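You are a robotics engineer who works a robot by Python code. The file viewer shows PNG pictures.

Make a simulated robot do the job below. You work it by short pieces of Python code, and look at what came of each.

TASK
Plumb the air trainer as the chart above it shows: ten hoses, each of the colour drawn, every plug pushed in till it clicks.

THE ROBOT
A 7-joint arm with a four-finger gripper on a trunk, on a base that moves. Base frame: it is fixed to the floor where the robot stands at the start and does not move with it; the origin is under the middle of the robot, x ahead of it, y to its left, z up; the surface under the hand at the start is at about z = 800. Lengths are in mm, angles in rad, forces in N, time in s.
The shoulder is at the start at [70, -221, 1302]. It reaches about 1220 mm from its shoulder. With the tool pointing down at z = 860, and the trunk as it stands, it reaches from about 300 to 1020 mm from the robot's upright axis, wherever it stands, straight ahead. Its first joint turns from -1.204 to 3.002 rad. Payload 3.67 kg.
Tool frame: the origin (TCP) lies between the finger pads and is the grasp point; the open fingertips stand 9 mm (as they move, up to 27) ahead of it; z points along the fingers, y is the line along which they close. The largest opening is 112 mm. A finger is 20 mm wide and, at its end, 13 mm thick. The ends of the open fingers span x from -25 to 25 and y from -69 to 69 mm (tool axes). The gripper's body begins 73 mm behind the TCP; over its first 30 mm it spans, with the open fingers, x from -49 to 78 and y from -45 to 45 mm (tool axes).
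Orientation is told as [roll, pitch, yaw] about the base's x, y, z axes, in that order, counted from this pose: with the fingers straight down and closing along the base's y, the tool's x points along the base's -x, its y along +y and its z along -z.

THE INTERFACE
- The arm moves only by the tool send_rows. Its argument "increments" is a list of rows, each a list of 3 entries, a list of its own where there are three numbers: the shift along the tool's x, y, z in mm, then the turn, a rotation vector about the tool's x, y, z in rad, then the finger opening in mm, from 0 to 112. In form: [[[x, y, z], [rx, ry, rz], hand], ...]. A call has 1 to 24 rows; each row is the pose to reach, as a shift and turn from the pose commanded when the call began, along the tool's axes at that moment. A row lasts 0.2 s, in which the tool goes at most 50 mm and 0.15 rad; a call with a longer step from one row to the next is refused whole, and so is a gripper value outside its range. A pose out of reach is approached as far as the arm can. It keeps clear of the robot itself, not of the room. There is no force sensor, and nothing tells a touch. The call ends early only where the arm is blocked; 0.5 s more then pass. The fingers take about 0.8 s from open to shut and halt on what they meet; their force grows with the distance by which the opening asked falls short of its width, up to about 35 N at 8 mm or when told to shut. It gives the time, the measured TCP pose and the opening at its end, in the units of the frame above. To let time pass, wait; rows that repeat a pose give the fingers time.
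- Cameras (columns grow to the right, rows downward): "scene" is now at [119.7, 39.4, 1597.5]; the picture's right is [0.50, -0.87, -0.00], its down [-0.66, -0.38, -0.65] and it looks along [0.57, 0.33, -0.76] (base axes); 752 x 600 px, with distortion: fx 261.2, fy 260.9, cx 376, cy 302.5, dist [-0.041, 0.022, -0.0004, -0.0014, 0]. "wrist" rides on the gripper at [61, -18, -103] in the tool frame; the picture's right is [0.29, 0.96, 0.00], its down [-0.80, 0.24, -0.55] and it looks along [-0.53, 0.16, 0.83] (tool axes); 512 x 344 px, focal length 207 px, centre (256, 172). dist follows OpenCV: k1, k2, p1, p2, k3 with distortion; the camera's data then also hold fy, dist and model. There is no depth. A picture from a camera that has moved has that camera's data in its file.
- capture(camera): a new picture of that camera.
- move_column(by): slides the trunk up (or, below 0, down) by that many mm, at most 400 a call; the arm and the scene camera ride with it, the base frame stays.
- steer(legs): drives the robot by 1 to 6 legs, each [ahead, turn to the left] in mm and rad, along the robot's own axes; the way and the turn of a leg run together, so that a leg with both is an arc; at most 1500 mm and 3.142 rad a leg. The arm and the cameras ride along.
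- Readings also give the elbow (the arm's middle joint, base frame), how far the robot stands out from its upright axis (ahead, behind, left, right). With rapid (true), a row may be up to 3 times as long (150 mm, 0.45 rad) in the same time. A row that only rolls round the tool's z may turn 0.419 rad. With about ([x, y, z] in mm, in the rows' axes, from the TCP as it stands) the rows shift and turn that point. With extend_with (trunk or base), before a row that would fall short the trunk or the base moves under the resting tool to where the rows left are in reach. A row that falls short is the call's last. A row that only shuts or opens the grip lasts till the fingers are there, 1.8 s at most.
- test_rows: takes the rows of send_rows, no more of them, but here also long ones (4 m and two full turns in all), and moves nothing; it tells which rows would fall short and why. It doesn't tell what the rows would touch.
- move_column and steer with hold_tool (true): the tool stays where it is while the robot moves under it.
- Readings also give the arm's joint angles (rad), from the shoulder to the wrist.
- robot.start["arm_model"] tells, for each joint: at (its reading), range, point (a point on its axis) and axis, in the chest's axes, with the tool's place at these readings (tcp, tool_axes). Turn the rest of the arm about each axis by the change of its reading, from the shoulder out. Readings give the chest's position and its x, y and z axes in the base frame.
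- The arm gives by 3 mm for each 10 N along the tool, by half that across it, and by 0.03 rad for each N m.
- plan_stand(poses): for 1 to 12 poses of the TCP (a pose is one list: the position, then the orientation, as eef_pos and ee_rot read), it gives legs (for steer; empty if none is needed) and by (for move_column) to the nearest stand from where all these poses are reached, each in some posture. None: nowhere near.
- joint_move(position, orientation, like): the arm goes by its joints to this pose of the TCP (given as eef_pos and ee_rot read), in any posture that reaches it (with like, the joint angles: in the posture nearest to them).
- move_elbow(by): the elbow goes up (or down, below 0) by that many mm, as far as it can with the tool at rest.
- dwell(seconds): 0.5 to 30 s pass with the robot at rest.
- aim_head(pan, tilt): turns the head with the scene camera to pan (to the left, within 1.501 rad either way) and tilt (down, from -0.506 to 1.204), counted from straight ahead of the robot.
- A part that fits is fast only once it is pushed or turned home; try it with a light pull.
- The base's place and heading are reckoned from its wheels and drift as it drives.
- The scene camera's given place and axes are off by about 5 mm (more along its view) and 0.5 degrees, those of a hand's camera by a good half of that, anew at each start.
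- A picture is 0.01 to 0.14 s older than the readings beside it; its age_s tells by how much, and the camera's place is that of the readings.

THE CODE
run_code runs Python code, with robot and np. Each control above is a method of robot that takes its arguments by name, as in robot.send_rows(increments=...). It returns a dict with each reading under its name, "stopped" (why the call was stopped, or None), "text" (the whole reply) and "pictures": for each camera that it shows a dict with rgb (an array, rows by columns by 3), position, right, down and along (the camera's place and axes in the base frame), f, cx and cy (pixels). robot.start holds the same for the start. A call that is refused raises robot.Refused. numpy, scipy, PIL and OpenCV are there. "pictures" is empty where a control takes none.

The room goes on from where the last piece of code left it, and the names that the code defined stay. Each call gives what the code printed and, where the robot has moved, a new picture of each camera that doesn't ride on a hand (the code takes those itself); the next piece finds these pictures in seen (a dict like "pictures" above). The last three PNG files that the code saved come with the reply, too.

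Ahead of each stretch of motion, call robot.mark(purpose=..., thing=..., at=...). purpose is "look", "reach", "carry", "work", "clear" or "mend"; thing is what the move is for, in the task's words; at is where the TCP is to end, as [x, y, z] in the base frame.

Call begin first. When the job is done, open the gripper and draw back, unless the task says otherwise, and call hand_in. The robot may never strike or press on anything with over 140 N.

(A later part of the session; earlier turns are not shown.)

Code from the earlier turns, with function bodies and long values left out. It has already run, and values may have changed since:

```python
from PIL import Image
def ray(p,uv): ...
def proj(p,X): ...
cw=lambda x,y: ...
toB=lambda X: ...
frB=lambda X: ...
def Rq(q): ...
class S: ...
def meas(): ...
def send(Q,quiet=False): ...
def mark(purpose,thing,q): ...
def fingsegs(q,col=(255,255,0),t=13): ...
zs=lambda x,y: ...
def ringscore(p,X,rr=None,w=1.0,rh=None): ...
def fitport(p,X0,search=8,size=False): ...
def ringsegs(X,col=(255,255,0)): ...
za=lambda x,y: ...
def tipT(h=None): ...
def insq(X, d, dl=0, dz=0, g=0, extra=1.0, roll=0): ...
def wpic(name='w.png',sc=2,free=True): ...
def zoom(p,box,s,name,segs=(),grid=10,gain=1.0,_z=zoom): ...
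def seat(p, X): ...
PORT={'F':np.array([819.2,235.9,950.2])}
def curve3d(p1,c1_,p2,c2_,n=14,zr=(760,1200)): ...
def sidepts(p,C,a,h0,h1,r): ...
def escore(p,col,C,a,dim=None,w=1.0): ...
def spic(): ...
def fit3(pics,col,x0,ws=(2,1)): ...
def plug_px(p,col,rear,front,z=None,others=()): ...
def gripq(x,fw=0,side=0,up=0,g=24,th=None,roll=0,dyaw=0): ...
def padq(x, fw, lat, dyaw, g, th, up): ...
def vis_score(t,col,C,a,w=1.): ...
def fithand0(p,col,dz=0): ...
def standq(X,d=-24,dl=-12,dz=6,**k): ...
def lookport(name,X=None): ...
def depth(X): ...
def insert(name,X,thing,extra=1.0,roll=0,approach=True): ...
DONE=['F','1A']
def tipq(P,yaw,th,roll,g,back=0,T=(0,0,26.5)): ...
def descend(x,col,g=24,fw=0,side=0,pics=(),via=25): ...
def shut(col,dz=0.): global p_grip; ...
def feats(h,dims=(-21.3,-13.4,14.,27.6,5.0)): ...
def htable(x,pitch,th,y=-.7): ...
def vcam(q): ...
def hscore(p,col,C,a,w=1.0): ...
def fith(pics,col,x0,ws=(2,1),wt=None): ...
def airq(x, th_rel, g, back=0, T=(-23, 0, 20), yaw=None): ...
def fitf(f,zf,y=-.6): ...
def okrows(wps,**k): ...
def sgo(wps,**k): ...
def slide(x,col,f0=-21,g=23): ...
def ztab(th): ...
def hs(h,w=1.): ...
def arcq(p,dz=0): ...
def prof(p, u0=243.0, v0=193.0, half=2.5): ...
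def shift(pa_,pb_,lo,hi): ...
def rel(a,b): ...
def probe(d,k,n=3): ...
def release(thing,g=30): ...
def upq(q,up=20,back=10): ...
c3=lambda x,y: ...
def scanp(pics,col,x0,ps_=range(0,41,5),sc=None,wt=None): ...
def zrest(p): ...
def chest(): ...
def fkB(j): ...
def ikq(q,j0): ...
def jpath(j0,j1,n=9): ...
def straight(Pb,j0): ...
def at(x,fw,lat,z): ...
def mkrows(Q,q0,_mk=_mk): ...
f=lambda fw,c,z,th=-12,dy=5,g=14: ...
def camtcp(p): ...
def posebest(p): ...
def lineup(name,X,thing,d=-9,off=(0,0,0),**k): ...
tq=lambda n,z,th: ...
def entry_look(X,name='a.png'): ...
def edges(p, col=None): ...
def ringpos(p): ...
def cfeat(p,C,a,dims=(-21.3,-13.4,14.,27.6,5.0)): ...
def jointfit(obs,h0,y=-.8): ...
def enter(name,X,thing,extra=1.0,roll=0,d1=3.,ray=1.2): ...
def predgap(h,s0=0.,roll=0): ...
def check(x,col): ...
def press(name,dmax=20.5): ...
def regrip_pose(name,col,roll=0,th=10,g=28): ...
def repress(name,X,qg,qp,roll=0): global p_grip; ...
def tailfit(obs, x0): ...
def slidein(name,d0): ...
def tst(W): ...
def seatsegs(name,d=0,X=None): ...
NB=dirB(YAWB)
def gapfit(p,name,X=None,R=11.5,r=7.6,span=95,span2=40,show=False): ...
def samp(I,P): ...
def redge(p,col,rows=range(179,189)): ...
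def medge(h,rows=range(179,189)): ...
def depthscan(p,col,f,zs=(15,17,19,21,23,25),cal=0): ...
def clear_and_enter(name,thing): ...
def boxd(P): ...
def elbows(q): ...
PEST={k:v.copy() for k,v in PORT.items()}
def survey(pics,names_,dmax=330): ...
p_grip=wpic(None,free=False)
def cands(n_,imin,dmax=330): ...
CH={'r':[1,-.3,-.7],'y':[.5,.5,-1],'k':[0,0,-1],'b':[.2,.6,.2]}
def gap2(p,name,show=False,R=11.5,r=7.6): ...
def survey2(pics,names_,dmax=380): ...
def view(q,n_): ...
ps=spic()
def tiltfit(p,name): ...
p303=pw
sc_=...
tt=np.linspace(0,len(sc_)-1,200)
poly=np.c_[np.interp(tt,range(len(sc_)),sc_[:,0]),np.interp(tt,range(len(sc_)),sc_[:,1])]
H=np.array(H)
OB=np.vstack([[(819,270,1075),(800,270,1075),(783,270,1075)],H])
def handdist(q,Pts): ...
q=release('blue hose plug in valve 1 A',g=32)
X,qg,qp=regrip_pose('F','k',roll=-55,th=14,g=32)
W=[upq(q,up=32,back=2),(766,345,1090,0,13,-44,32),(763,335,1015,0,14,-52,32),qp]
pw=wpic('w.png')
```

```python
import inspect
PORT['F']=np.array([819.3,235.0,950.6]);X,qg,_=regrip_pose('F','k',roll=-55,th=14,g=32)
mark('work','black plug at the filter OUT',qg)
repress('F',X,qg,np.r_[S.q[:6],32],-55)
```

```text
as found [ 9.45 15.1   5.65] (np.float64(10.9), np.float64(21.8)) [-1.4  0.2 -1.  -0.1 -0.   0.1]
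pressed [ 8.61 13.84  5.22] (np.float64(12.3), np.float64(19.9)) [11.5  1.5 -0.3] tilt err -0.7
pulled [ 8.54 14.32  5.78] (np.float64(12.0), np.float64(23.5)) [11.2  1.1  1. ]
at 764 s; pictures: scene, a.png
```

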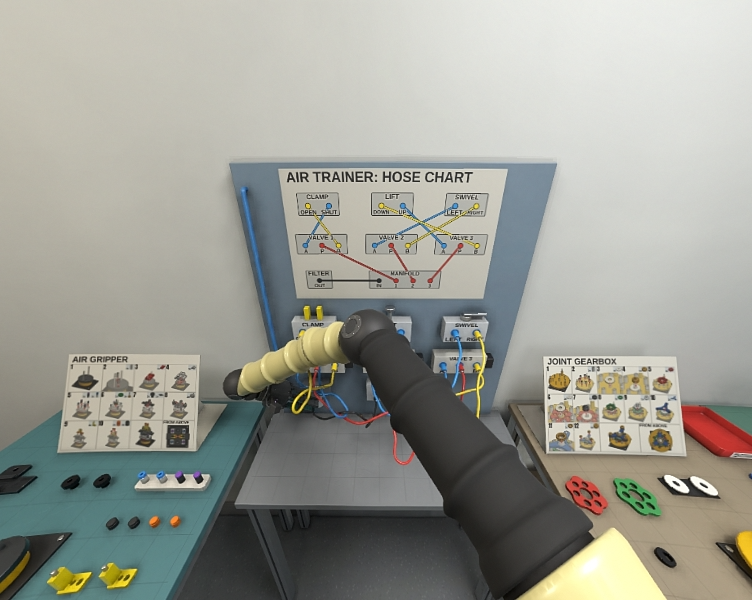

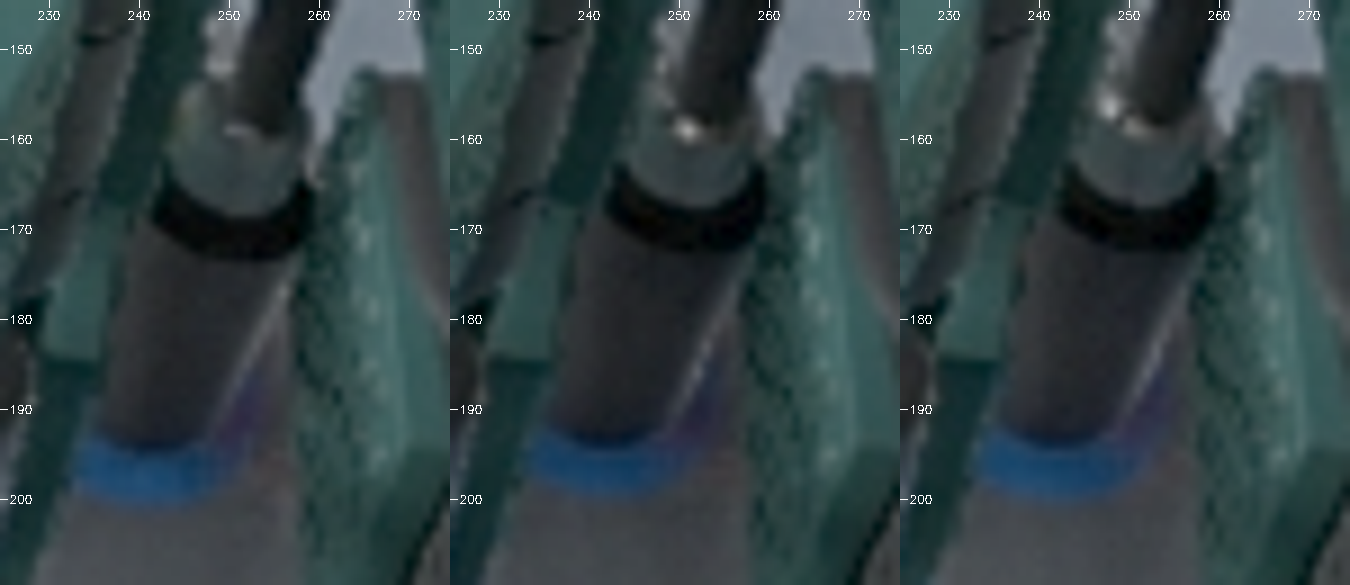

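```python
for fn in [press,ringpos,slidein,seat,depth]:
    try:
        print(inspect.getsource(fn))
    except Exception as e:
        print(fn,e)
p=wpic(None,free=False);print(ringpos(p),depth(X).round(2),(meas()-S.q).round(2))
Image.fromarray(zoom(p,(150,100,350,260),5,None,gain=1.5)).save('a.png')
```

```text
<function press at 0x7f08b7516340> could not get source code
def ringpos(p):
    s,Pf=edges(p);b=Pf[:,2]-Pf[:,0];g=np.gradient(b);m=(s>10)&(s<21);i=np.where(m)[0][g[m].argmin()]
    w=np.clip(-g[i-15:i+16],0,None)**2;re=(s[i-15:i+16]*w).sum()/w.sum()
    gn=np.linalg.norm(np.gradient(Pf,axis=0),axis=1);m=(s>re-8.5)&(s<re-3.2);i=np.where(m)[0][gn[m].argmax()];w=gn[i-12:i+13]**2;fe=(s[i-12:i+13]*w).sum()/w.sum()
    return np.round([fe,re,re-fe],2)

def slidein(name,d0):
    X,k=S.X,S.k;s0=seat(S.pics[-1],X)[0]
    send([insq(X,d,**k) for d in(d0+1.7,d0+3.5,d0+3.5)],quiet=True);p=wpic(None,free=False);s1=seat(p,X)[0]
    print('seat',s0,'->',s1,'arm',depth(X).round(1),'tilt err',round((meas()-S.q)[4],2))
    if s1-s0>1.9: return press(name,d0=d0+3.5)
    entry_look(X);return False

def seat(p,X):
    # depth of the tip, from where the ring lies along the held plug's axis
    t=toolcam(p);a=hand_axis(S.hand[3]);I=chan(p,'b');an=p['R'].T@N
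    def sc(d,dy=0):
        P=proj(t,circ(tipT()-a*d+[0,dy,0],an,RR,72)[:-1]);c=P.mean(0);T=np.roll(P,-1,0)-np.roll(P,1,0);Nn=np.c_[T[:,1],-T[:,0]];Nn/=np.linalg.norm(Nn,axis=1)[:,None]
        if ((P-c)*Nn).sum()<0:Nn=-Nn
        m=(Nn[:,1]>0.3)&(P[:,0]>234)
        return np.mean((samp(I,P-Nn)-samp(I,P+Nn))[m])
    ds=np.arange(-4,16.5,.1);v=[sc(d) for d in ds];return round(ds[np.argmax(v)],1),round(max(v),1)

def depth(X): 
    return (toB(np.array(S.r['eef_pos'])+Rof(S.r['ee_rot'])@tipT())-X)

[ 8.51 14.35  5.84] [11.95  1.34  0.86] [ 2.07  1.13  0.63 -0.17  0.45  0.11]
at 764 s; pictures: a.png
```

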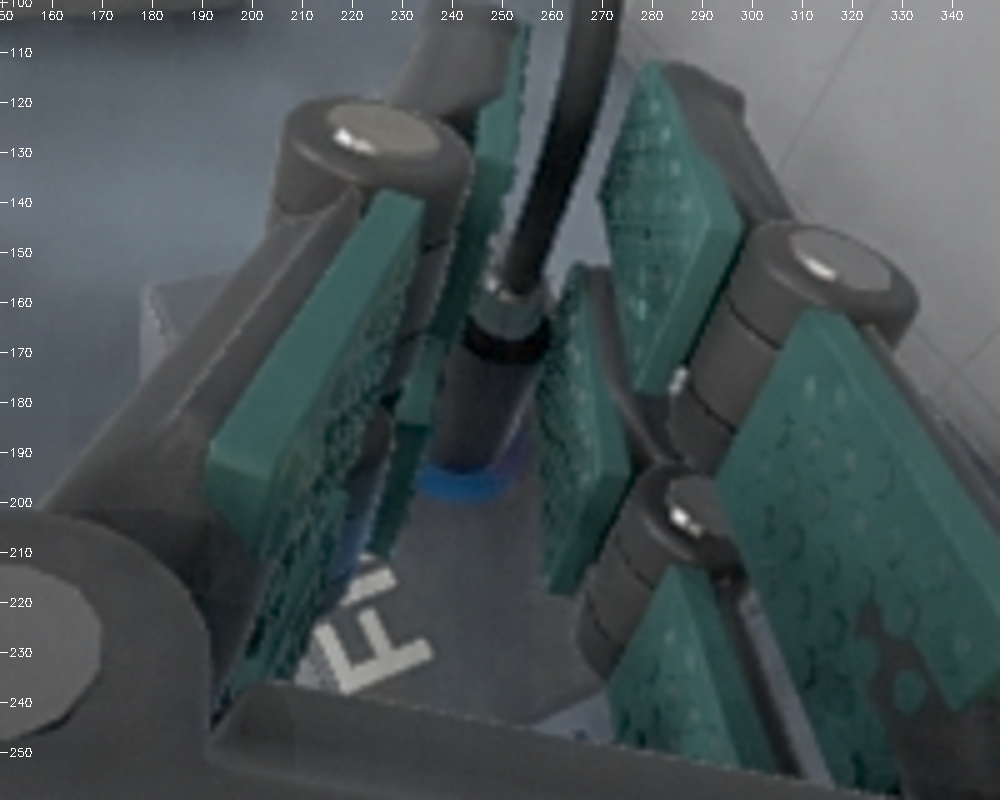

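```python
k=S.k
send([insq(X,9.0,1.1,0.5,**k)]*3,quiet=True);p3=wpic(None,free=False)
print(ringpos(p3),seat(p3,X),depth(X).round(2),(meas()-S.q).round(2))
Image.fromarray(np.hstack([zoom(pp,(225,145,275,210),9,None,gain=1.5) for pp in(p_grip,p,p3)])).save('a.png')
```

```text
[ 8.53 14.54  6.02] (np.float64(11.9), np.float64(20.7)) [11.66  1.37  0.75] [ 2.61  0.21  0.03 -0.25  0.39 -0.01]
at 764 s; pictures: scene, a.png
```

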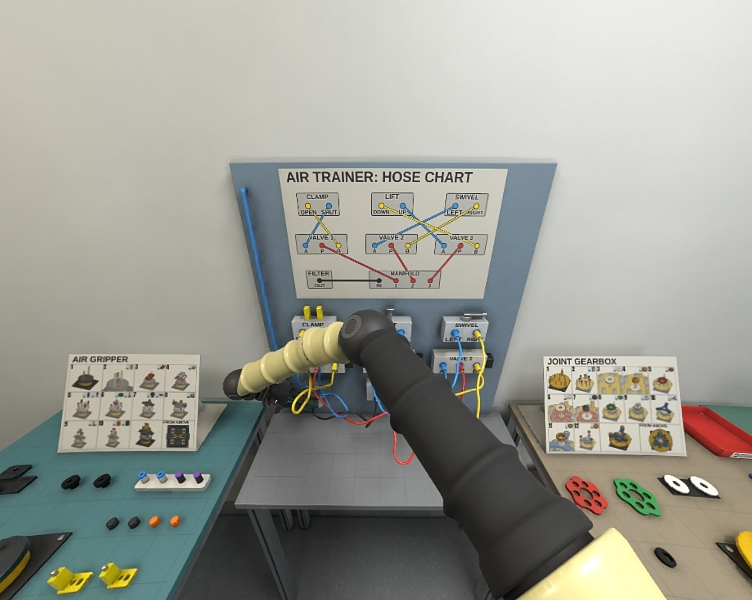

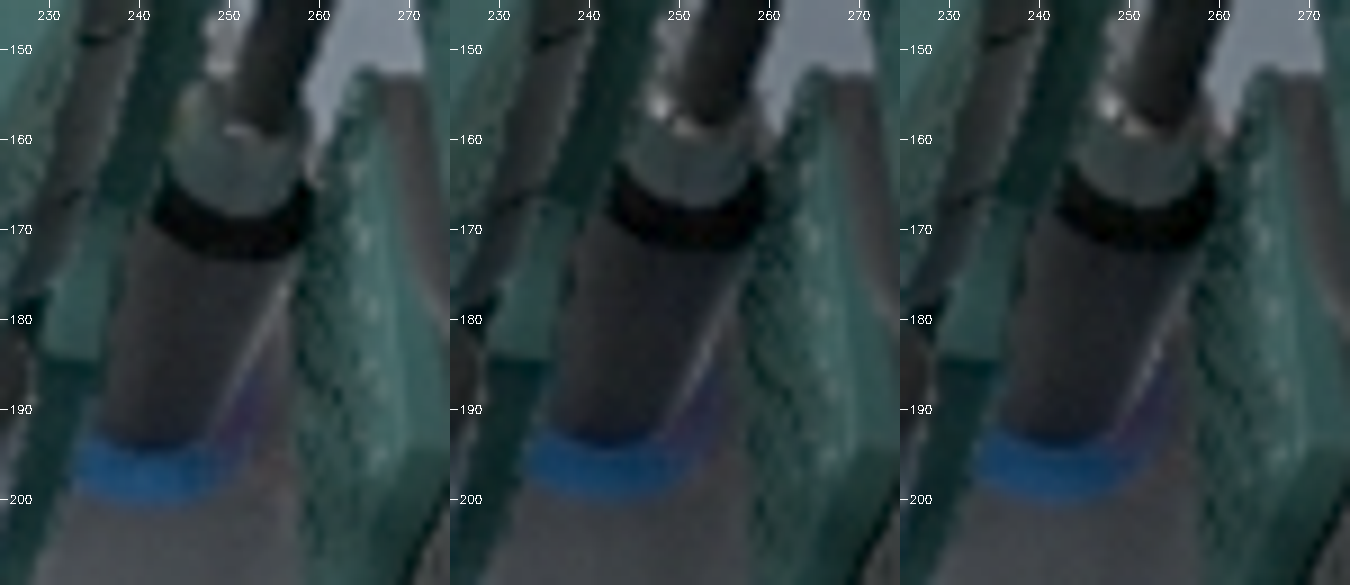

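```python
r=robot.dwell(seconds=1.0);S.r=r;p4=wpic(None,free=False)
print(ringpos(p4),seat(p4,X),depth(X).round(2),(meas()-S.q).round(2))
print([ (pp['id'],ringpos(pp)) for pp in S.pics[-8:]])
```

```text
[ 8.56 14.57  6.01] (np.float64(11.8), np.float64(20.0)) [11.66  1.37  0.75] [ 2.61  0.21  0.03 -0.25  0.39 -0.01]
[(306, array([ 9.99, 15.33,  5.34])), (307, array([ 3.62, 12.42,  8.81])), (308, array([ 9.45, 15.1 ,  5.65])), (309, array([ 8.61, 13.84,  5.22])), (310, array([ 8.54, 14.32,  5.78])), (311, array([ 8.51, 14.35,  5.84])), (312, array([ 8.53, 14.54,  6.02])), (313, array([ 8.56, 14.57,  6.01]))]
at 765 s; pictures: scene
```

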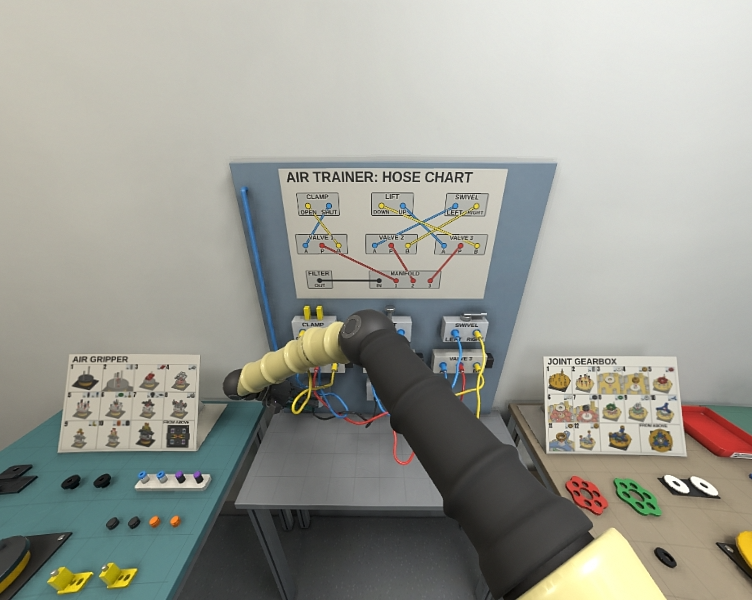

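```python
for pp in S.pics[-130:]:
    try:
        t=camtcp(pp)
        tip=toB(frB(t)+pp['R']@tipT())
        near=min(PEST,key=lambda n_:np.linalg.norm(np.array(PEST[n_])+[12,0,0]-tip))
        dv=tip-np.array(PEST[near])
        if np.linalg.norm(dv-[12,0,0])<7: print(pp['id'],near,dv.round(1),ringpos(pp))
    except Exception as e: print(pp['id'],e)
```

```text
184 M2 [16.5  1.4 -2.8] [ 8.79 13.69  4.89]
185 M2 [15.7  0.5 -4. ] [ 8.83 13.8   4.97]
194 M3 [11.5  0.5 -1.4] [ 7.28 11.97  4.68]
195 M3 [11.3  0.4  0.1] [ 7.25 12.41  5.16]
217 2B [ 9.8  1.2 -1.9] [ 7.8  13.01  5.21]
218 2B [10.6  0.4 -0.8] [ 7.72 13.44  5.72]
228 3A [12.3  0.4 -1.7] [ 7.5  12.04  4.53]
229 3A [12.4  1.2 -1.3] [ 6.82 11.63  4.81]
230 3A [12.9  0.8 -1.5] [ 6.83 11.97  5.14]
231 3A [12.9  0.8 -1.5] [ 6.85 11.95  5.1 ]
239 L_UP [5.9 0.9 1.6] [10.31 17.97  7.66]
240 L_UP [13.3  0.9  1.8] [ 8.1  13.1   5.01]
241 L_UP [12.6  0.6  1.2] [ 8.05 12.97  4.93]
242 L_UP [13.6  0.5  1. ] [ 8.06 13.33  5.26]
250 3P [14.8  1.  -2.4] [10.27 14.79  4.53]
251 3P [14.8  0.3 -2.4] [10.17 14.77  4.6 ]
252 3P [15.7  1.4 -2.9] [10.25 15.05  4.8 ]
254 3B [12.5  1.1 -0.5] [ 8.13 14.43  6.3 ]
255 3B [13.   0.2 -1.7] [ 8.03 13.12  5.1 ]
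256 3B [12.8  0.4 -2.5] [ 8.07 13.46  5.39]
260 3B [13.2  1.1 -1.6] [ 8.04 13.21  5.17]
261 3B [12.9  0.4 -2.3] [ 7.89 12.82  4.93]
262 3B [14.1  0.2 -1.8] [ 7.78 13.25  5.47]
269 S_RIGHT [12.4  0.2  0.3] [ 8.12 13.1   4.98]
270 S_RIGHT [11.8  0.4 -0.7] [ 8.05 12.9   4.85]
271 S_RIGHT [13.   0.8  0.7] [ 8.05 13.53  5.48]
281 S_LEFT [ 7.2  1.9 -1.3] [1.51 9.63 8.11]
282 S_LEFT [14.5  1.9 -2.3] [ 9.78 14.51  4.73]
283 S_LEFT [14.5  1.7 -2.6] [ 9.75 14.45  4.7 ]
284 S_LEFT [14.2 -0.1 -3. ] [ 9.8  14.78  4.99]
292 L_DOWN [ 6.3  0.7 -1.7] [13.46 21.21  7.75]
293 L_DOWN [12.8  1.1 -2.2] [10.94 15.88  4.94]
294 L_DOWN [14.6  1.4 -2.5] [10.94 16.17  5.23]
296 C_SHUT [11.8  2.3 -2.6] [ 7.83 14.96  7.13]
299 C_SHUT [ 7.1  0.8 -2.6] [11.3  19.17  7.87]
300 C_SHUT [13.1  3.9 -2.5] [ 7.82 12.82  4.99]
301 C_SHUT [12.8  2.1 -2.6] [ 7.85 13.09  5.24]
304 1A [12.4  0.7 -1.4] [10.12 15.62  5.5 ]
305 1A [14.1  0.4 -0.6] [10.02 14.95  4.93]
306 1A [12.2  0.  -0.7] [ 9.99 15.33  5.34]
308 F [10.3  0.6 -0.7] [ 9.45 15.1   5.65]
309 F [11.1  0.8  1.2] [ 8.61 13.84  5.22]
310 F [10.6  0.   1.6] [ 8.54 14.32  5.78]
311 F [10.6  0.   1.6] [ 8.51 14.35  5.84]
312 F [10.7  0.9  0.4] [ 8.53 14.54  6.02]
313 F [10.6  0.9  0.3] [ 8.56 14.57  6.01]
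at 765 s; pictures: none, as the robot has not moved
```

```python
S.seated=np.array([12.3,1.2,0.5])
e=S.seated;q=insq(S.X,e[0],1.1,.5,g=32,**S.k2)
mark('clear','black plug at the filter OUT',q+[-30,0,35,0,0,0,0])
send([np.r_[q[:6],0],np.r_[q[:6],6],q],quiet=True)
q1=upq(q,up=32,back=2);print(q1)
send([q+(q1-q)*f for f in(.3,.7,1)],quiet=True)
p=wpic(None);print(gap2(p,'F'))
Image.fromarray(zoom(p,(150,100,350,260),5,None,gain=1.5)).save('a.png');Image.fromarray(p['rgb']).resize((1024,688)).save('b.png')
```

```text
[765.41  274.769 977.679   0.3    14.    -55.     32.   ]
(2.1823637051135427, 0.14307907938934514, 192.3560953661998, 62.38496430837286)
at 768 s; pictures: scene, a.png, b.png
```

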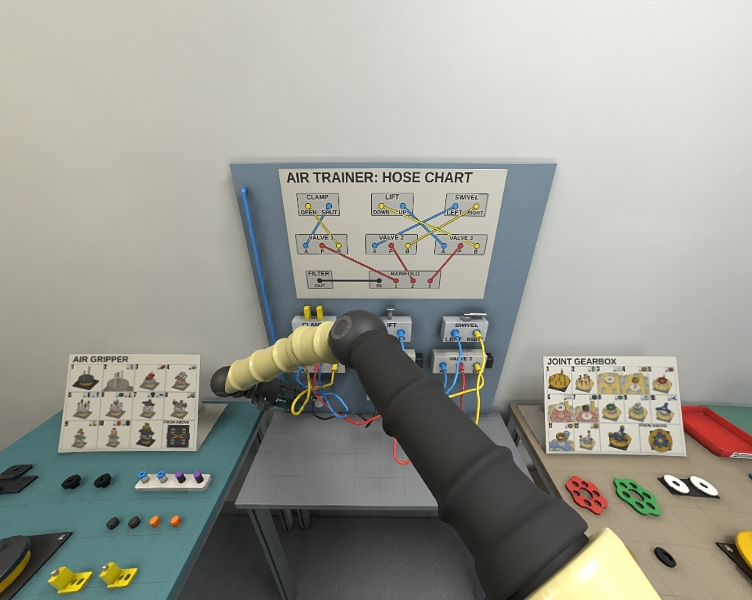

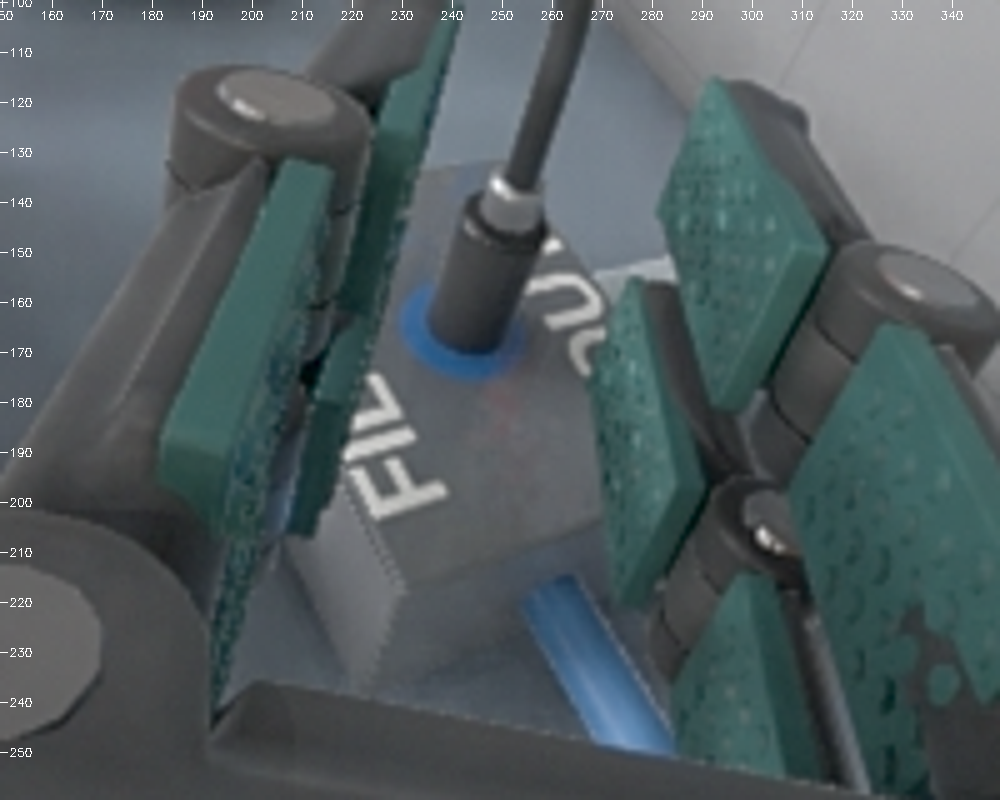

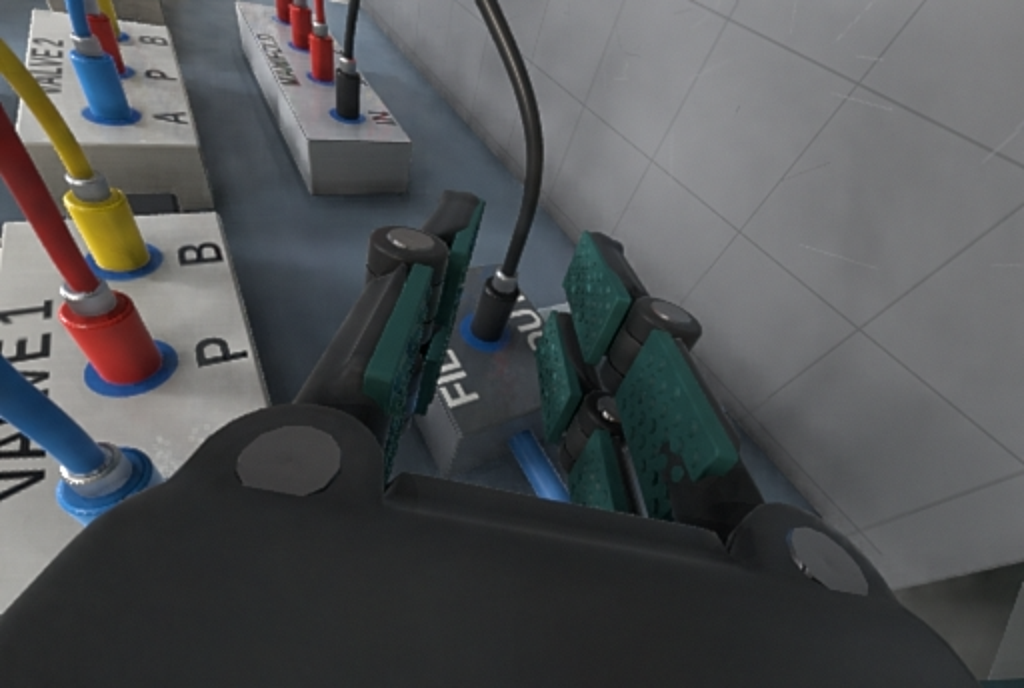

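```python
for pp in S.pics[:184]:
    try:
        t=camtcp(pp)
        tip=toB(frB(t)+pp['R']@tipT())
        near=min(PEST,key=lambda n_:np.linalg.norm(np.array(PEST[n_])+[12,0,0]-tip))
        dv=tip-np.array(PEST[near])
        if np.linalg.norm(dv-[12,0,0])<7: print(pp['id'],near,dv.round(1),ringpos(pp))
    except Exception as e: pass
o=survey2(S.pics,['F','IN'],dmax=330)
for k_,v in o.items(): print(k_,v)
print(CH)
```

```text
14 F [ 9.2 -0.6 -1.7] [ 8.51 15.35  6.84]
15 F [11.3  0.8 -1.7] [ 8.53 13.8   5.27]
16 F [11.5  0.7 -2.3] [ 8.56 13.9   5.35]
17 F [11.4  0.8 -2.3] [ 8.59 13.91  5.32]
18 F [10.8  0.4 -1.2] [ 8.75 14.11  5.35]
27 1A [13.7  0.3 -1.1] [ 6.6  11.84  5.24]
28 1A [12.3  1.6 -1. ] [ 6.59 12.02  5.43]
38 IN [10.1  1.4 -0.1] [ 9.48 14.82  5.34]
39 IN [9.3 0.1 0.3] [ 9.29 15.59  6.29]
47 C_SHUT [15.5  1.7 -3.2] [ 9.36 15.13  5.77]
48 C_SHUT [13.5  0.8 -4. ] [ 9.38 15.29  5.92]
56 2A [12.   0.8 -0.7] [ 7.28 12.06  4.78]
57 2A [11.8  0.2 -0.5] [ 7.26 12.75  5.49]
67 1P [11.2  2.2  3.1] [ 5.36 10.04  4.68]
68 1P [9.5 2.7 3.8] [ 5.05 11.76  6.71]
69 1P [7.3 1.7 3.3] [ 5.57 12.71  7.14]
72 1P [6.5 2.8 3.1] [ 6.83 14.7   7.88]
73 1P [7.7 3.2 2.1] [ 5.25 13.62  8.37]
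74 1P [11.5  2.4  3.1] [ 5.42 10.05  4.63]
75 1P [10.1  1.3  2.7] [ 5.4  10.03  4.63]
76 1P [10.1  3.9  2.5] [ 5.1  10.22  5.11]
77 1P [9.8 3.6 2.1] [ 5.16 11.2   6.04]
78 1P [9.  3.2 2.3] [ 5.16 11.17  6.01]
79 1P [10.   2.5  2.4] [ 5.18 11.14  5.97]
80 1P [7.5 2.6 2.6] [ 5.71 12.72  7.01]
82 1P [10.9  3.8  2.8] [ 5.39 10.25  4.86]
83 1P [10.6  3.1  4.3] [ 5.45 10.23  4.78]
84 1P [10.6  2.6  1.4] [ 5.43 10.05  4.62]
85 1P [10.8  2.7  1.4] [ 5.36 10.01  4.66]
86 1P [11.   3.8  2.4] [ 5.37 10.58  5.22]
87 1P [9.9 2.5 1.7] [ 5.41 11.06  5.66]
88 1P [11.2  3.   2.1] [ 5.21 11.07  5.86]
89 1P [9.7 2.6 2.9] [ 5.38 11.72  6.34]
90 1P [11.4  2.4  3.5] [ 5.42 10.33  4.91]
91 1P [11.3  2.8  3. ] [ 6.19 11.38  5.19]
92 1P [11.7  2.5  2.7] [ 6.25 11.34  5.1 ]
93 1P [10.9  2.2  2.5] [ 6.13 11.42  5.29]
94 1P [9.6 2.  2.9] [ 6.04 12.2   6.16]
95 1P [10.9  2.7  2.6] [ 5.9  10.61  4.7 ]
96 1P [10.4  2.4  3.2] [ 5.91 10.96  5.05]
110 1B [12.3  1.9 -1.2] [ 7.44 12.29  4.85]
111 1B [12.   1.7 -0.7] [ 7.42 12.69  5.27]
119 C_OPEN [11.9  0.3 -3.1] [ 8.79 13.71  4.92]
120 C_OPEN [12.   0.2 -3.1] [ 8.8  13.66  4.85]
121 C_OPEN [13.6  2.1 -2.5] [ 8.78 13.87  5.09]
131 3B [ 6.8  0.7 -3.7] [13.97 19.95  5.98]
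142 IN [ 8.9  2.  -2.8] [10.19 16.86  6.67]
145 IN [11.5  2.4 -2.9] [10.52 15.85  5.33]
146 IN [11.   1.7 -1.8] [10.6  16.06  5.45]
153 M1 [13.3  0.2 -0.1] [ 8.61 13.86  5.24]
154 M1 [14.4  1.1 -0.1] [ 8.65 13.14  4.49]
155 M1 [14.   0.2  0.5] [ 8.66 13.34  4.68]
156 M1 [13.7  0.6 -1.1] [ 8.58 13.08  4.5 ]
157 M1 [15.4  0.5  0.6] [ 8.64 13.19  4.55]
164 2P [ 9.3  1.6 -0.9] [ 7.66 12.57  4.91]
165 2P [11.5  0.1 -0. ] [ 7.56 12.86  5.3 ]
167 2A [ 9.2  1.2 -4. ] [10.79 16.77  5.98]
168 2A [10.   1.7 -2. ] [10.63 15.91  5.29]
169 2A [11.7  0.5 -1.9] [10.68 16.18  5.5 ]
172 2A [11. -0. -3.] [10.47 15.45  4.98]
173 2A [11.5  1.9 -2.3] [10.32 15.87  5.55]
182 M2 [ 8.5  1.5 -2.7] [10.97 19.31  8.34]
183 M2 [16.5  0.5 -3. ] [ 8.81 13.68  4.87]
F [(9, 4.2, 0.14, 226), (10, 2.4, 0.12, 177), (11, 4.3, 0.09, 171), (12, 4.0, 0.08, 172), (13, 4.0, 0.11, 168), (14, 2.9, 0.12, 164), (15, 1.3, 0.11, 163), (16, 1.0, 0.11, 163), (17, 1.5, 0.12, 163), (18, 1.6, 0.16, 163), (27, 1.6, 0.11, 266), (28, 1.3, 0.12, 266), (37, 1.9, 0.18, 329), (38, 1.2, 0.17, 280), (39, 1.2, 0.17, 281), (142, 1.4, 0.1, 316), (143, 1.4, 0.12, 326), (144, 1.5, 0.12, 320), (145, 1.2, 0.1, 315), (146, 1.3, 0.1, 315), (302, 1.1, 0.17, 248), (303, 1.5, 0.1, 291), (307, 1.9, 0.15, 186), (308, 1.4, 0.09, 164), (309, 0.9, 0.08, 164), (310, 1.5, 0.09, 165), (311, 1.8, 0.09, 165), (312, 1.5, 0.09, 165), (313, 1.7, 0.09, 165), (314, 2.2, 0.14, 192)]
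IN [(9, 3.6, 0.22, 281), (37, 3.1, 0.19, 230), (38, 0.8, 0.14, 165), (39, 2.3, 0.13, 166), (97, 2.8, 0.28, 322), (98, 2.8, 0.28, 322), (109, 1.9, 0.14, 274), (110, 1.8, 0.18, 253), (111, 1.8, 0.18, 253), (141, 2.5, 0.19, 190), (142, 2.7, 0.14, 164), (143, 4.3, 0.16, 180), (144, 4.2, 0.12, 171), (145, 0.7, 0.13, 162), (146, 1.1, 0.13, 163), (179, 0.5, 0.08, 217), (181, 0.6, 0.1, 215), (182, 0.7, 0.19, 211), (183, 1.0, 0.21, 207), (184, 1.0, 0.2, 207), (185, 1.0, 0.21, 207), (191, 0.7, 0.19, 282), (192, 0.8, 0.2, 259), (193, 0.8, 0.2, 258), (194, 0.7, 0.19, 254), (195, 0.7, 0.19, 255), (215, 1.5, 0.08, 292), (216, 1.0, 0.12, 291), (217, 0.6, 0.11, 289), (218, 0.6, 0.12, 288), (308, 0.5, 0.16, 320), (309, 0.6, 0.14, 322), (310, 0.6, 0.16, 320), (311, 0.5, 0.16, 320), (312, 0.4, 0.15, 321), (313, 0.4, 0.15, 321)]
{'r': [1, -0.3, -0.7], 'y': [0.5, 0.5, -1], 'k': [0, 0, -1], 'b': [0.2, 0.6, 0.2]}
at 768 s; pictures: none, as the robot has not moved
```

```python
import cv2
pa=[pp for pp in S.pics if pp['id']==307][0];pb=S.pics[-1];pb2=wpic(None)
def orthov(p,name,dl=0,dz=0,s=8,W=60,H=80,d0=0):
    C=frB(np.array(PEST[name])+[d0,dl,dz]);v=pa['position']-C;v/=np.linalg.norm(v)
    a=-NB-(-NB@v)*v;sa=np.linalg.norm(a);a/=sa;b=np.cross(v,a)
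    xs=(np.arange(W*s)/s-W/2);ys=(H*.62-np.arange(H*s)/s)
    P=C+xs[None,:,None]*b+ys[:,None,None]*a
    u=proj(p,P.reshape(-1,3)).reshape(H*s,W*s,2).astype(np.float32)
    return cv2.remap(p['rgb'],u[...,0],u[...,1],cv2.INTER_CUBIC),sa
A,sa=orthov(pa,'F');B,_=orthov(pb,'F');B2,_=orthov(pb2,'F');print(sa,gap2(pb2,'F'))
Image.fromarray(np.clip(np.hstack([A,B,B2]).astype(float)*1.6,0,255).astype(np.uint8)).save('a.png')
```

```text
0.6994965644841021 (2.183240858745741, 0.14320842866227879, 192.3560953661998, 61.63769899095368)
at 768 s; pictures: a.png
```

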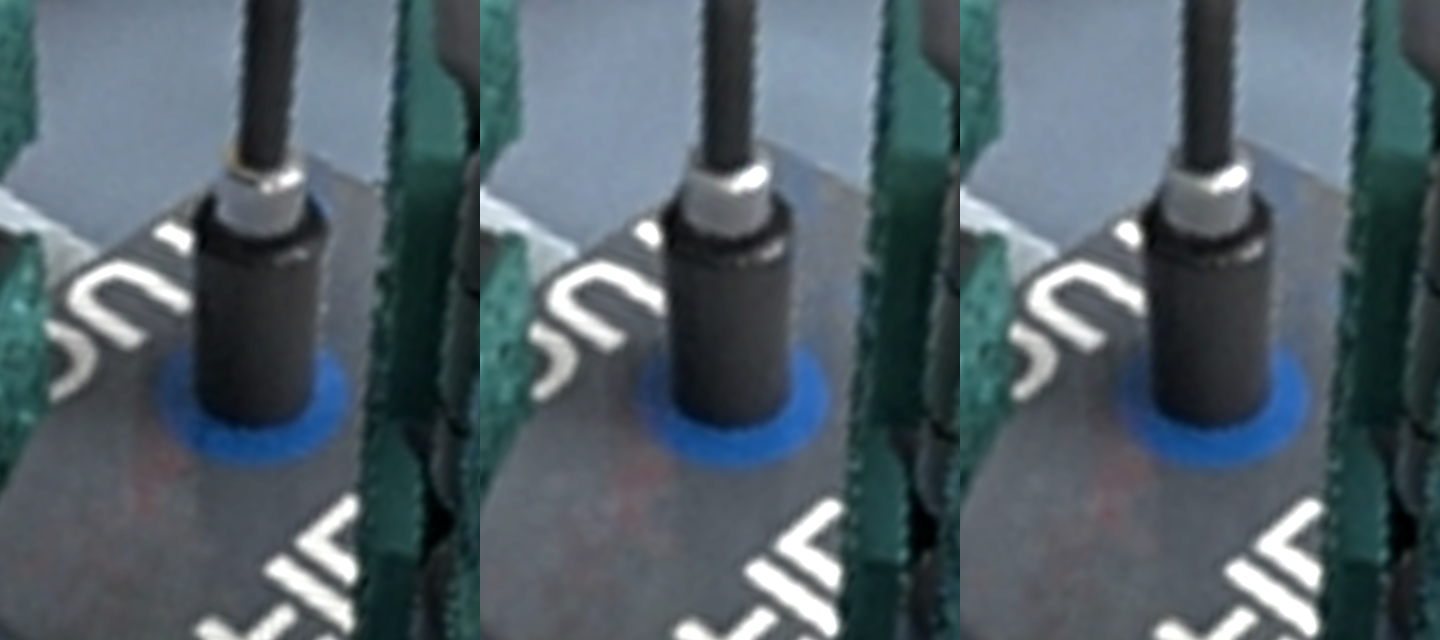

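```python
for pp in S.pics:
    try:
        t=camtcp(pp)
        tip=toB(frB(t)+pp['R']@tipT())
        near=min(PEST,key=lambda n_:np.linalg.norm(np.array(PEST[n_])+[12,0,0]-tip))
        dv=tip-np.array(PEST[near])
        if np.linalg.norm(dv-[12,0,0])<7 and pp['gap']<20:
            e=pp['m'][:6]-pp['cmd'][:6]
            print(pp['id'],near.ljust(7),'gap px',ringpos(pp)[2],' cmd n %.1f'%pp['cmd'][0],'give',e[:3].round(1),'tilt',e[4].round(2),'roll',pp['cmd'][5].round(0))
    except Exception as e: pass
```

```text
cmd n 774.1 give [ 3.7 -0.7 -0.1] tilt 0.23 roll 0.0
38 IN      gap px 5.34  cmd n 781.8 give [-7.  -0.2  0.2] tilt -0.67 roll 0.0
39 IN      gap px 6.29  cmd n 770.9 give [ 4.1 -0.   0.7] tilt -0.05 roll 0.0
47 C_SHUT  gap px 5.77  cmd n 782.6 give [-4.1  0.8 -0.2] tilt -0.8 roll 0.0
48 C_SHUT  gap px 5.92  cmd n 774.6 give [ 3.8  0.7 -1.1] tilt 0.23 roll 0.0
56 2A      gap px 4.78  cmd n 784.1 give [-4.8  0.9  0.9] tilt -0.41 roll 0.0
57 2A      gap px 5.49  cmd n 775.5 give [ 3.7  0.  -0.9] tilt 0.27 roll 0.0
67 1P      gap px 4.68  cmd n 783.6 give [-8.4  1.3  1.9] tilt -0.85 roll -22.0
68 1P      gap px 6.71  cmd n 771.1 give [ 2.3 -0.4  1. ] tilt 0.35 roll -22.0
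69 1P      gap px 7.14  cmd n 768.9 give [3.7 1.7 0.3] tilt 0.47 roll -22.0
72 1P      gap px 7.88  cmd n 775.2 give [-4.5  0.6  1.5] tilt -0.36 roll -22.0
73 1P      gap px 8.37  cmd n 777.7 give [-5.9  0.4  0.4] tilt -0.49 roll -22.0
74 1P      gap px 4.63  cmd n 780.2 give [-4.3  1.8 -0.9] tilt -0.43 roll -22.0
75 1P      gap px 4.63  cmd n 782.7 give [-6.6  1.9 -0.6] tilt -0.98 roll -22.0
76 1P      gap px 5.11  cmd n 772.8 give [ 2.7  1.7 -1.6] tilt 0.45 roll -22.0
77 1P      gap px 6.04  cmd n 771.3 give [ 4.1 -0.4  0.2] tilt 0.45 roll -22.0
78 1P      gap px 6.01  cmd n 773.8 give [ 1.7 -0.3  0.3] tilt 0.25 roll -22.0
79 1P      gap px 5.97  cmd n 775.3 give [ 0.2 -0.4  0.5] tilt 0.08 roll -22.0
80 1P      gap px 7.01  cmd n 769.8 give [2.9 0.2 0.8] tilt 0.44 roll -22.0
82 1P      gap px 4.86  cmd n 781.7 give [-5.7  0.5  1. ] tilt -0.86 roll -22.0
83 1P      gap px 4.78  cmd n 784.2 give [-8.2  0.4  1.2] tilt -0.98 roll -22.0
84 1P      gap px 4.62  cmd n 786.2 give [-10.    0.7   1.3] tilt -1.35 roll -22.0
85 1P      gap px 4.66  cmd n 788.2 give [-11.8   0.6   1.4] tilt -1.35 roll -22.0
86 1P      gap px 5.22  cmd n 773.3 give [ 4.1  0.2 -0.4] tilt 0.37 roll -22.0
87 1P      gap px 5.66  cmd n 772.1 give [ 4.7  0.  -0.5] tilt 0.57 roll -22.0
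88 1P      gap px 5.86  cmd n 770.9 give [ 4.  -0.4  0. ] tilt 0.2 roll -22.0
89 1P      gap px 6.34  cmd n 769.7 give [ 6.   1.6 -1.4] tilt 0.33 roll -22.0
90 1P      gap px 4.91  cmd n 776.2 give [-0.7  0.3 -0.9] tilt -0.37 roll -22.0
92 1P      gap px 5.1  cmd n 776.0 give [ 0.1  0.8 -1.9] tilt -0.31 roll -22.0
93 1P      gap px 5.29  cmd n 772.7 give [ 3.1  0.7 -2.1] tilt 0.0 roll -22.0
94 1P      gap px 6.16  cmd n 770.7 give [ 5.4 -1.2 -0.7] tilt 0.0 roll -22.0
95 1P      gap px 4.7  cmd n 782.3 give [-6.8  1.1  0.4] tilt -0.79 roll -22.0
96 1P      gap px 5.05  cmd n 773.3 give [ 2.8  1.8 -1.2] tilt 0.06 roll -22.0
110 1B      gap px 4.85  cmd n 784.8 give [-6.8  0.3  0.6] tilt -0.44 roll 30.0
111 1B      gap px 5.27  cmd n 775.9 give [3.  0.9 1.3] tilt 0.36 roll 30.0
119 C_OPEN  gap px 4.92  cmd n 783.5 give [-3.   0.6  0.1] tilt -0.59 roll 0.0
120 C_OPEN  gap px 4.85  cmd n 786.0 give [-5.5  0.7  0.1] tilt -0.7 roll 0.0
121 C_OPEN  gap px 5.09  cmd n 778.3 give [ 0.1  0.6 -0.8] tilt -0.07 roll 0.0
131 3B      gap px 5.98  cmd n 787.5 give [-9.   0.7 -2.8] tilt -1.58 roll 0.0
142 IN      gap px 6.67  cmd n 777.1 give [-1.3  0.2 -2.8] tilt -0.08 roll 30.0
145 IN      gap px 5.33  cmd n 785.4 give [-8.  -0.3  0. ] tilt -0.68 roll 30.0
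146 IN      gap px 5.45  cmd n 776.1 give [ 2.  -0.8 -0.6] tilt 0.0 roll 30.0
153 M1      gap px 5.24  cmd n 784.0 give [-4.8  0.6 -3.2] tilt -0.26 roll 0.0
154 M1      gap px 4.49  cmd n 786.5 give [-5.2  0.7 -1.4] tilt -0.49 roll 0.0
155 M1      gap px 4.68  cmd n 778.8 give [ 2.4  0.8 -1.8] tilt -0.03 roll 0.0
156 M1      gap px 4.5  cmd n 789.0 give [-7.6  0.6 -1.3] tilt -0.71 roll 0.0
157 M1      gap px 4.55  cmd n 780.5 give [ 0.8  0.6 -1.7] tilt -0.31 roll 0.0
164 2P      gap px 4.91  cmd n 786.4 give [-5.8 -1.   0.6] tilt -0.8 roll 0.0
165 2P      gap px 5.3  cmd n 776.9 give [ 2.7 -0.5 -0.9] tilt 0.23 roll 0.0
167 2A      gap px 5.98  cmd n 778.2 give [-1.3  0.1 -1.8] tilt -0.32 roll 0.0
168 2A      gap px 5.29  cmd n 786.7 give [-7.6  0.2 -0.1] tilt -1.23 roll 0.0
169 2A      gap px 5.5  cmd n 776.0 give [ 1.4  1.8 -1.2] tilt -0.43 roll 0.0
172 2A      gap px 4.98  cmd n 786.2 give [-7.5  0.2 -0.2] tilt -1.29 roll 0.0
173 2A      gap px 5.55  cmd n 776.2 give [ 2.2  0.5 -1.3] tilt -0.2 roll 0.0
182 M2      gap px 8.34  cmd n 777.1 give [-0.8  0.9 -0.8] tilt 0.06 roll 0.0
183 M2      gap px 4.87  cmd n 789.6 give [-5.8  0.6  0.4] tilt -0.34 roll 0.0
184 M2      gap px 4.89  cmd n 792.1 give [-8.2  0.6  0.5] tilt -0.51 roll 0.0
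185 M2      gap px 4.97  cmd n 782.0 give [ 1.7  0.5 -0.1] tilt 0.12 roll 0.0
194 M3      gap px 4.68  cmd n 788.5 give [-7.   1.3  2.1] tilt -0.98 roll 0.0
195 M3      gap px 5.16  cmd n 779.5 give [1.7 0.9 0.5] tilt 0.11 roll 0.0
217 2B      gap px 5.21  cmd n 787.9 give [-7.   0.6  0.3] tilt -1.22 roll 0.0
218 2B      gap px 5.72  cmd n 777.8 give [ 2.3  0.9 -0.1] tilt 0.15 roll 0.0
228 3A      gap px 4.53  cmd n 789.4 give [-6.4 -0.2 -0.1] tilt -0.91 roll 0.0
229 3A      gap px 4.81  cmd n 791.9 give [-7.7  1.6  0.1] tilt -1.31 roll 0.0
230 3A      gap px 5.14  cmd n 781.2 give [ 2.3  0.3 -1.1] tilt -0.16 roll 0.0
231 3A      gap px 5.1  cmd n 781.2 give [ 2.3  0.3 -1.1] tilt -0.16 roll 0.0
239 L_UP    gap px 7.66  cmd n 772.4 give [-0.5  0.8 -2.4] tilt -0.18 roll 0.0
240 L_UP    gap px 5.01  cmd n 785.9 give [-6.1  0.  -0.1] tilt -0.75 roll 0.0
241 L_UP    gap px 4.93  cmd n 788.4 give [-8.6 -0.1  0.1] tilt -1.04 roll 0.0
242 L_UP    gap px 5.26  cmd n 777.2 give [ 2.7 -0.4 -2.3] tilt -0.07 roll 0.0
250 3P      gap px 4.53  cmd n 790.4 give [-5.6  0.3  0.4] tilt -0.62 roll 0.0
251 3P      gap px 4.6  cmd n 792.9 give [-8.   0.3  0.5] tilt -0.73 roll 0.0
252 3P      gap px 4.8  cmd n 782.3 give [ 0.8 -0.2 -0.4] tilt 0.3 roll 0.0
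254 3B      gap px 6.3  cmd n 782.9 give [ 1.8  1.5 -0.2] tilt -0.2 roll 0.0
255 3B      gap px 5.1  cmd n 791.4 give [-7.1  0.2 -0.5] tilt -1.0 roll 0.0
256 3B      gap px 5.39  cmd n 782.2 give [2.6 1.2 0. ] tilt -0.03 roll 0.0
260 3B      gap px 5.17  cmd n 791.3 give [-6.5  1.2 -0.5] tilt -1.0 roll 0.0
261 3B      gap px 4.93  cmd n 793.8 give [-8.5  1.2 -0.4] tilt -1.23 roll 0.0
262 3B      gap px 5.47  cmd n 782.5 give [ 2.  -0.2  0.4] tilt -0.09 roll 0.0
269 S_RIGHT gap px 4.98  cmd n 789.5 give [-5.8 -1.3  0.4] tilt -0.76 roll 0.0
270 S_RIGHT gap px 4.85  cmd n 792.0 give [-7.8 -1.4  0.5] tilt -1.27 roll 0.0
271 S_RIGHT gap px 5.48  cmd n 780.7 give [ 1.8  1.1 -0.7] tilt -0.01 roll 0.0
281 S_LEFT  gap px 8.11  cmd n 777.3 give [-0.9  1.  -1.4] tilt -0.24 roll 0.0
282 S_LEFT  gap px 4.73  cmd n 789.0 give [-5.4  0.  -0.3] tilt -0.87 roll 0.0
283 S_LEFT  gap px 4.7  cmd n 791.5 give [-7.6 -0.1 -0.4] tilt -1.04 roll 0.0
284 S_LEFT  gap px 4.99  cmd n 781.5 give [ 1.6 -1.6 -1.8] tilt -0.07 roll 0.0
292 L_DOWN  gap px 7.75  cmd n 772.5 give [-1.4  0.1 -0.6] tilt 0.0 roll 0.0
293 L_DOWN  gap px 4.94  cmd n 786.2 give [-7.1  1.9  0.5] tilt -0.57 roll 0.0
294 L_DOWN  gap px 5.23  cmd n 776.8 give [ 2.7  1.2 -1.4] tilt 0.52 roll 0.0
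296 C_SHUT  gap px 7.13  cmd n 777.2 give [-0.4  1.9 -0. ] tilt -0.29 roll 0.0
299 C_SHUT  gap px 7.87  cmd n 773.2 give [-0.6  0.9 -0.8] tilt -0.12 roll 0.0
300 C_SHUT  gap px 4.99  cmd n 786.8 give [-6.3  0.5  0.9] tilt -0.86 roll 0.0
301 C_SHUT  gap px 5.24  cmd n 777.6 give [ 1.5  1.6 -0.6] tilt -0.06 roll 0.0
304 1A      gap px 5.5  cmd n 776.9 give [-0.   2.2 -2.4] tilt -0.07 roll -35.0
305 1A      gap px 4.93  cmd n 785.4 give [-8.7  2.8 -1. ] tilt -1.05 roll -35.0
306 1A      gap px 5.34  cmd n 775.1 give [ 1.3  2.4 -1.5] tilt -0.44 roll -35.0
308 F       gap px 5.65  cmd n 776.0 give [-1.4  0.2 -1. ] tilt -0.04 roll -55.0
309 F       gap px 5.22  cmd n 784.5 give [-9.1  2.1 -1.1] tilt -0.69 roll -55.0
310 F       gap px 5.78  cmd n 772.8 give [2.1 1.1 0.6] tilt 0.45 roll -55.0
311 F       gap px 5.84  cmd n 772.8 give [2.1 1.1 0.6] tilt 0.45 roll -55.0
312 F       gap px 6.02  cmd n 772.0 give [2.6 0.2 0. ] tilt 0.39 roll -55.0
313 F       gap px 6.01  cmd n 772.0 give [2.6 0.2 0. ] tilt 0.39 roll -55.0
at 768 s; pictures: none, as the robot has not moved
```

```python
PORT['F']=np.array([819.3,236.0,950.9]);X,qg,_=regrip_pose('F','k',roll=-55,th=14,g=32)
mark('mend','black plug at the filter OUT',qg)
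qp=np.r_[S.q[:6],32]
send([qp+(qg-qp)*f for f in(.3,.7,1)]+[np.r_[qg[:6],0]],quiet=True)
p_grip=wpic(None,free=False);print('as found',ringpos(p_grip),(meas()-S.q).round(1))
k=dict(extra=0,roll=-55);S.X=X;S.k=k;S.k2=k
send([insq(X,d,**k) for d in(16,19,21.5,21.5,21.5)],quiet=True);p1=wpic(None,free=False)
dd=lambda p:(depth(X)+(toB(frB(camtcp(p))+p['R']@tipT())-X))/2
e1=dd(p1);print('pressed',ringpos(p1),e1.round(1),depth(X).round(1),(meas()-S.q).round(1))
dp=depth(X)[0]-0.6
send([insq(X,d,**k) for d in(dp+4.5,dp+1.7,dp,dp,dp)],quiet=True);p2=wpic(None,free=False);e2=dd(p2);print('pulled',ringpos(p2),e2.round(1),depth(X).round(1),(meas()-S.q).round(1))
Image.fromarray(np.hstack([zoom(p,(225,145,275,210),9,None,gain=1.5) for p in(p_grip,p1,p2)])).save('a.png')
```

```text
as found [ 7.42 13.32  5.89] [-1.5  1.3 -1.5  0.1  0.2  0. ]
pressed [ 7.26 12.56  5.29] [12.9  0.3 -0.8] [13.   0.8 -1.1] [-8.3  1.5 -0.7  0.  -0.8 -0.3]
pulled [ 7.26 12.89  5.63] [12.3  0.8  0.3] [12.5 -0.2 -0.3] [ 0.1 -0.2 -0.5 -0.3  0.3 -0.1]
at 772 s; pictures: scene, a.png
```

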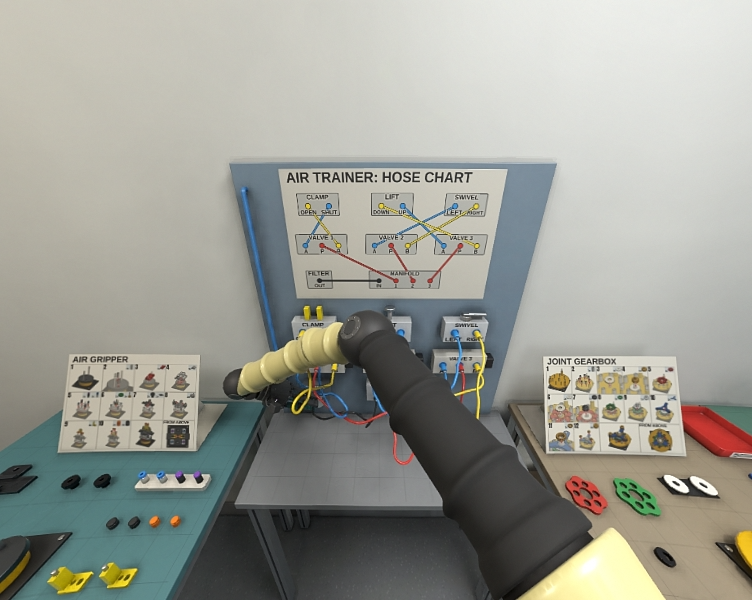

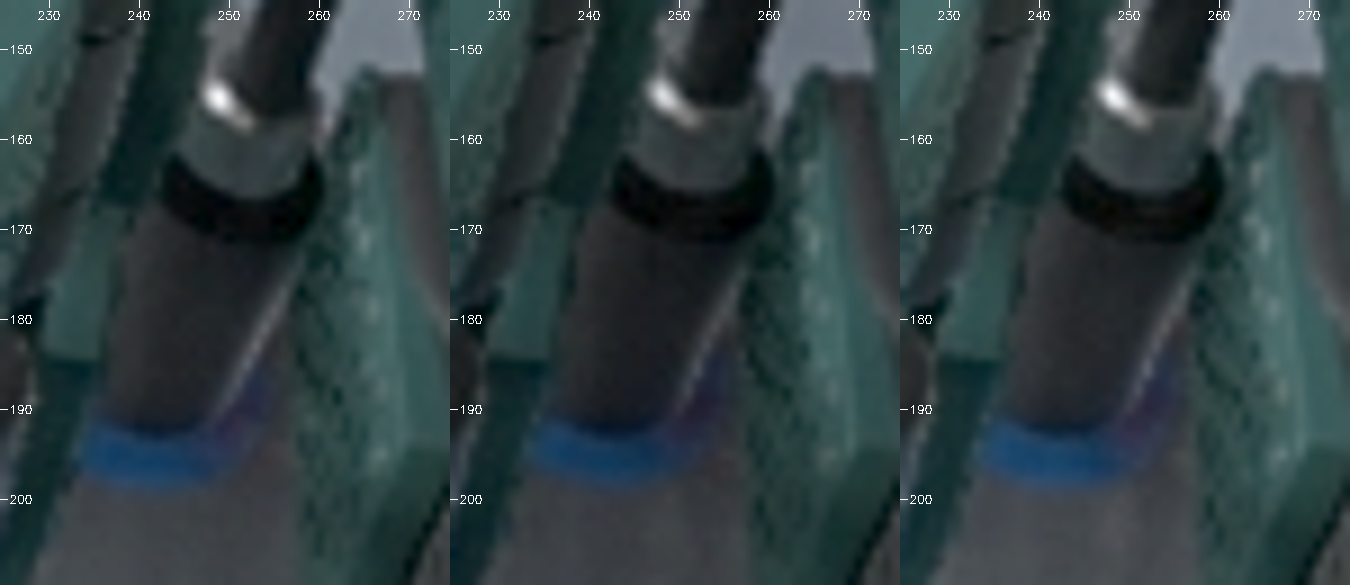

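```python
q=insq(X,13.6,0,0,g=32,**k)
mark('clear','black plug at the filter OUT',q+[-30,0,35,0,0,0,0])
send([np.r_[q[:6],6],q],quiet=True)
q1=upq(q,up=32,back=2)
send([q+(q1-q)*f for f in(.3,.7,1)],quiet=True)
p=wpic(None);print(gap2(p,'F'),S.q)
C_,_=orthov(p,'F')
Image.fromarray(np.clip(np.hstack([A,B,C_]).astype(float)*1.6,0,255).astype(np.uint8)).save('a.png');Image.fromarray(p['rgb']).resize((1024,688)).save('b.png')
print(survey2([p],DONE))
```

```text
(1.5400920734369943, 0.14569358541732125, 190.93824364018803, 58.80955853284103) [766.71  274.669 977.479   0.3    14.    -55.   ]
{'F': [(319, 1.5, 0.15, 190)], 'IN': [(319, 0.4, 0.14, 350)], '2A': [(319, 1.5, 0.22, 327)], '1P': [(319, 1.0, 0.24, 184)], '1B': [(319, 0.6, 0.24, 224)]}
at 774 s; pictures: scene, a.png, b.png
```

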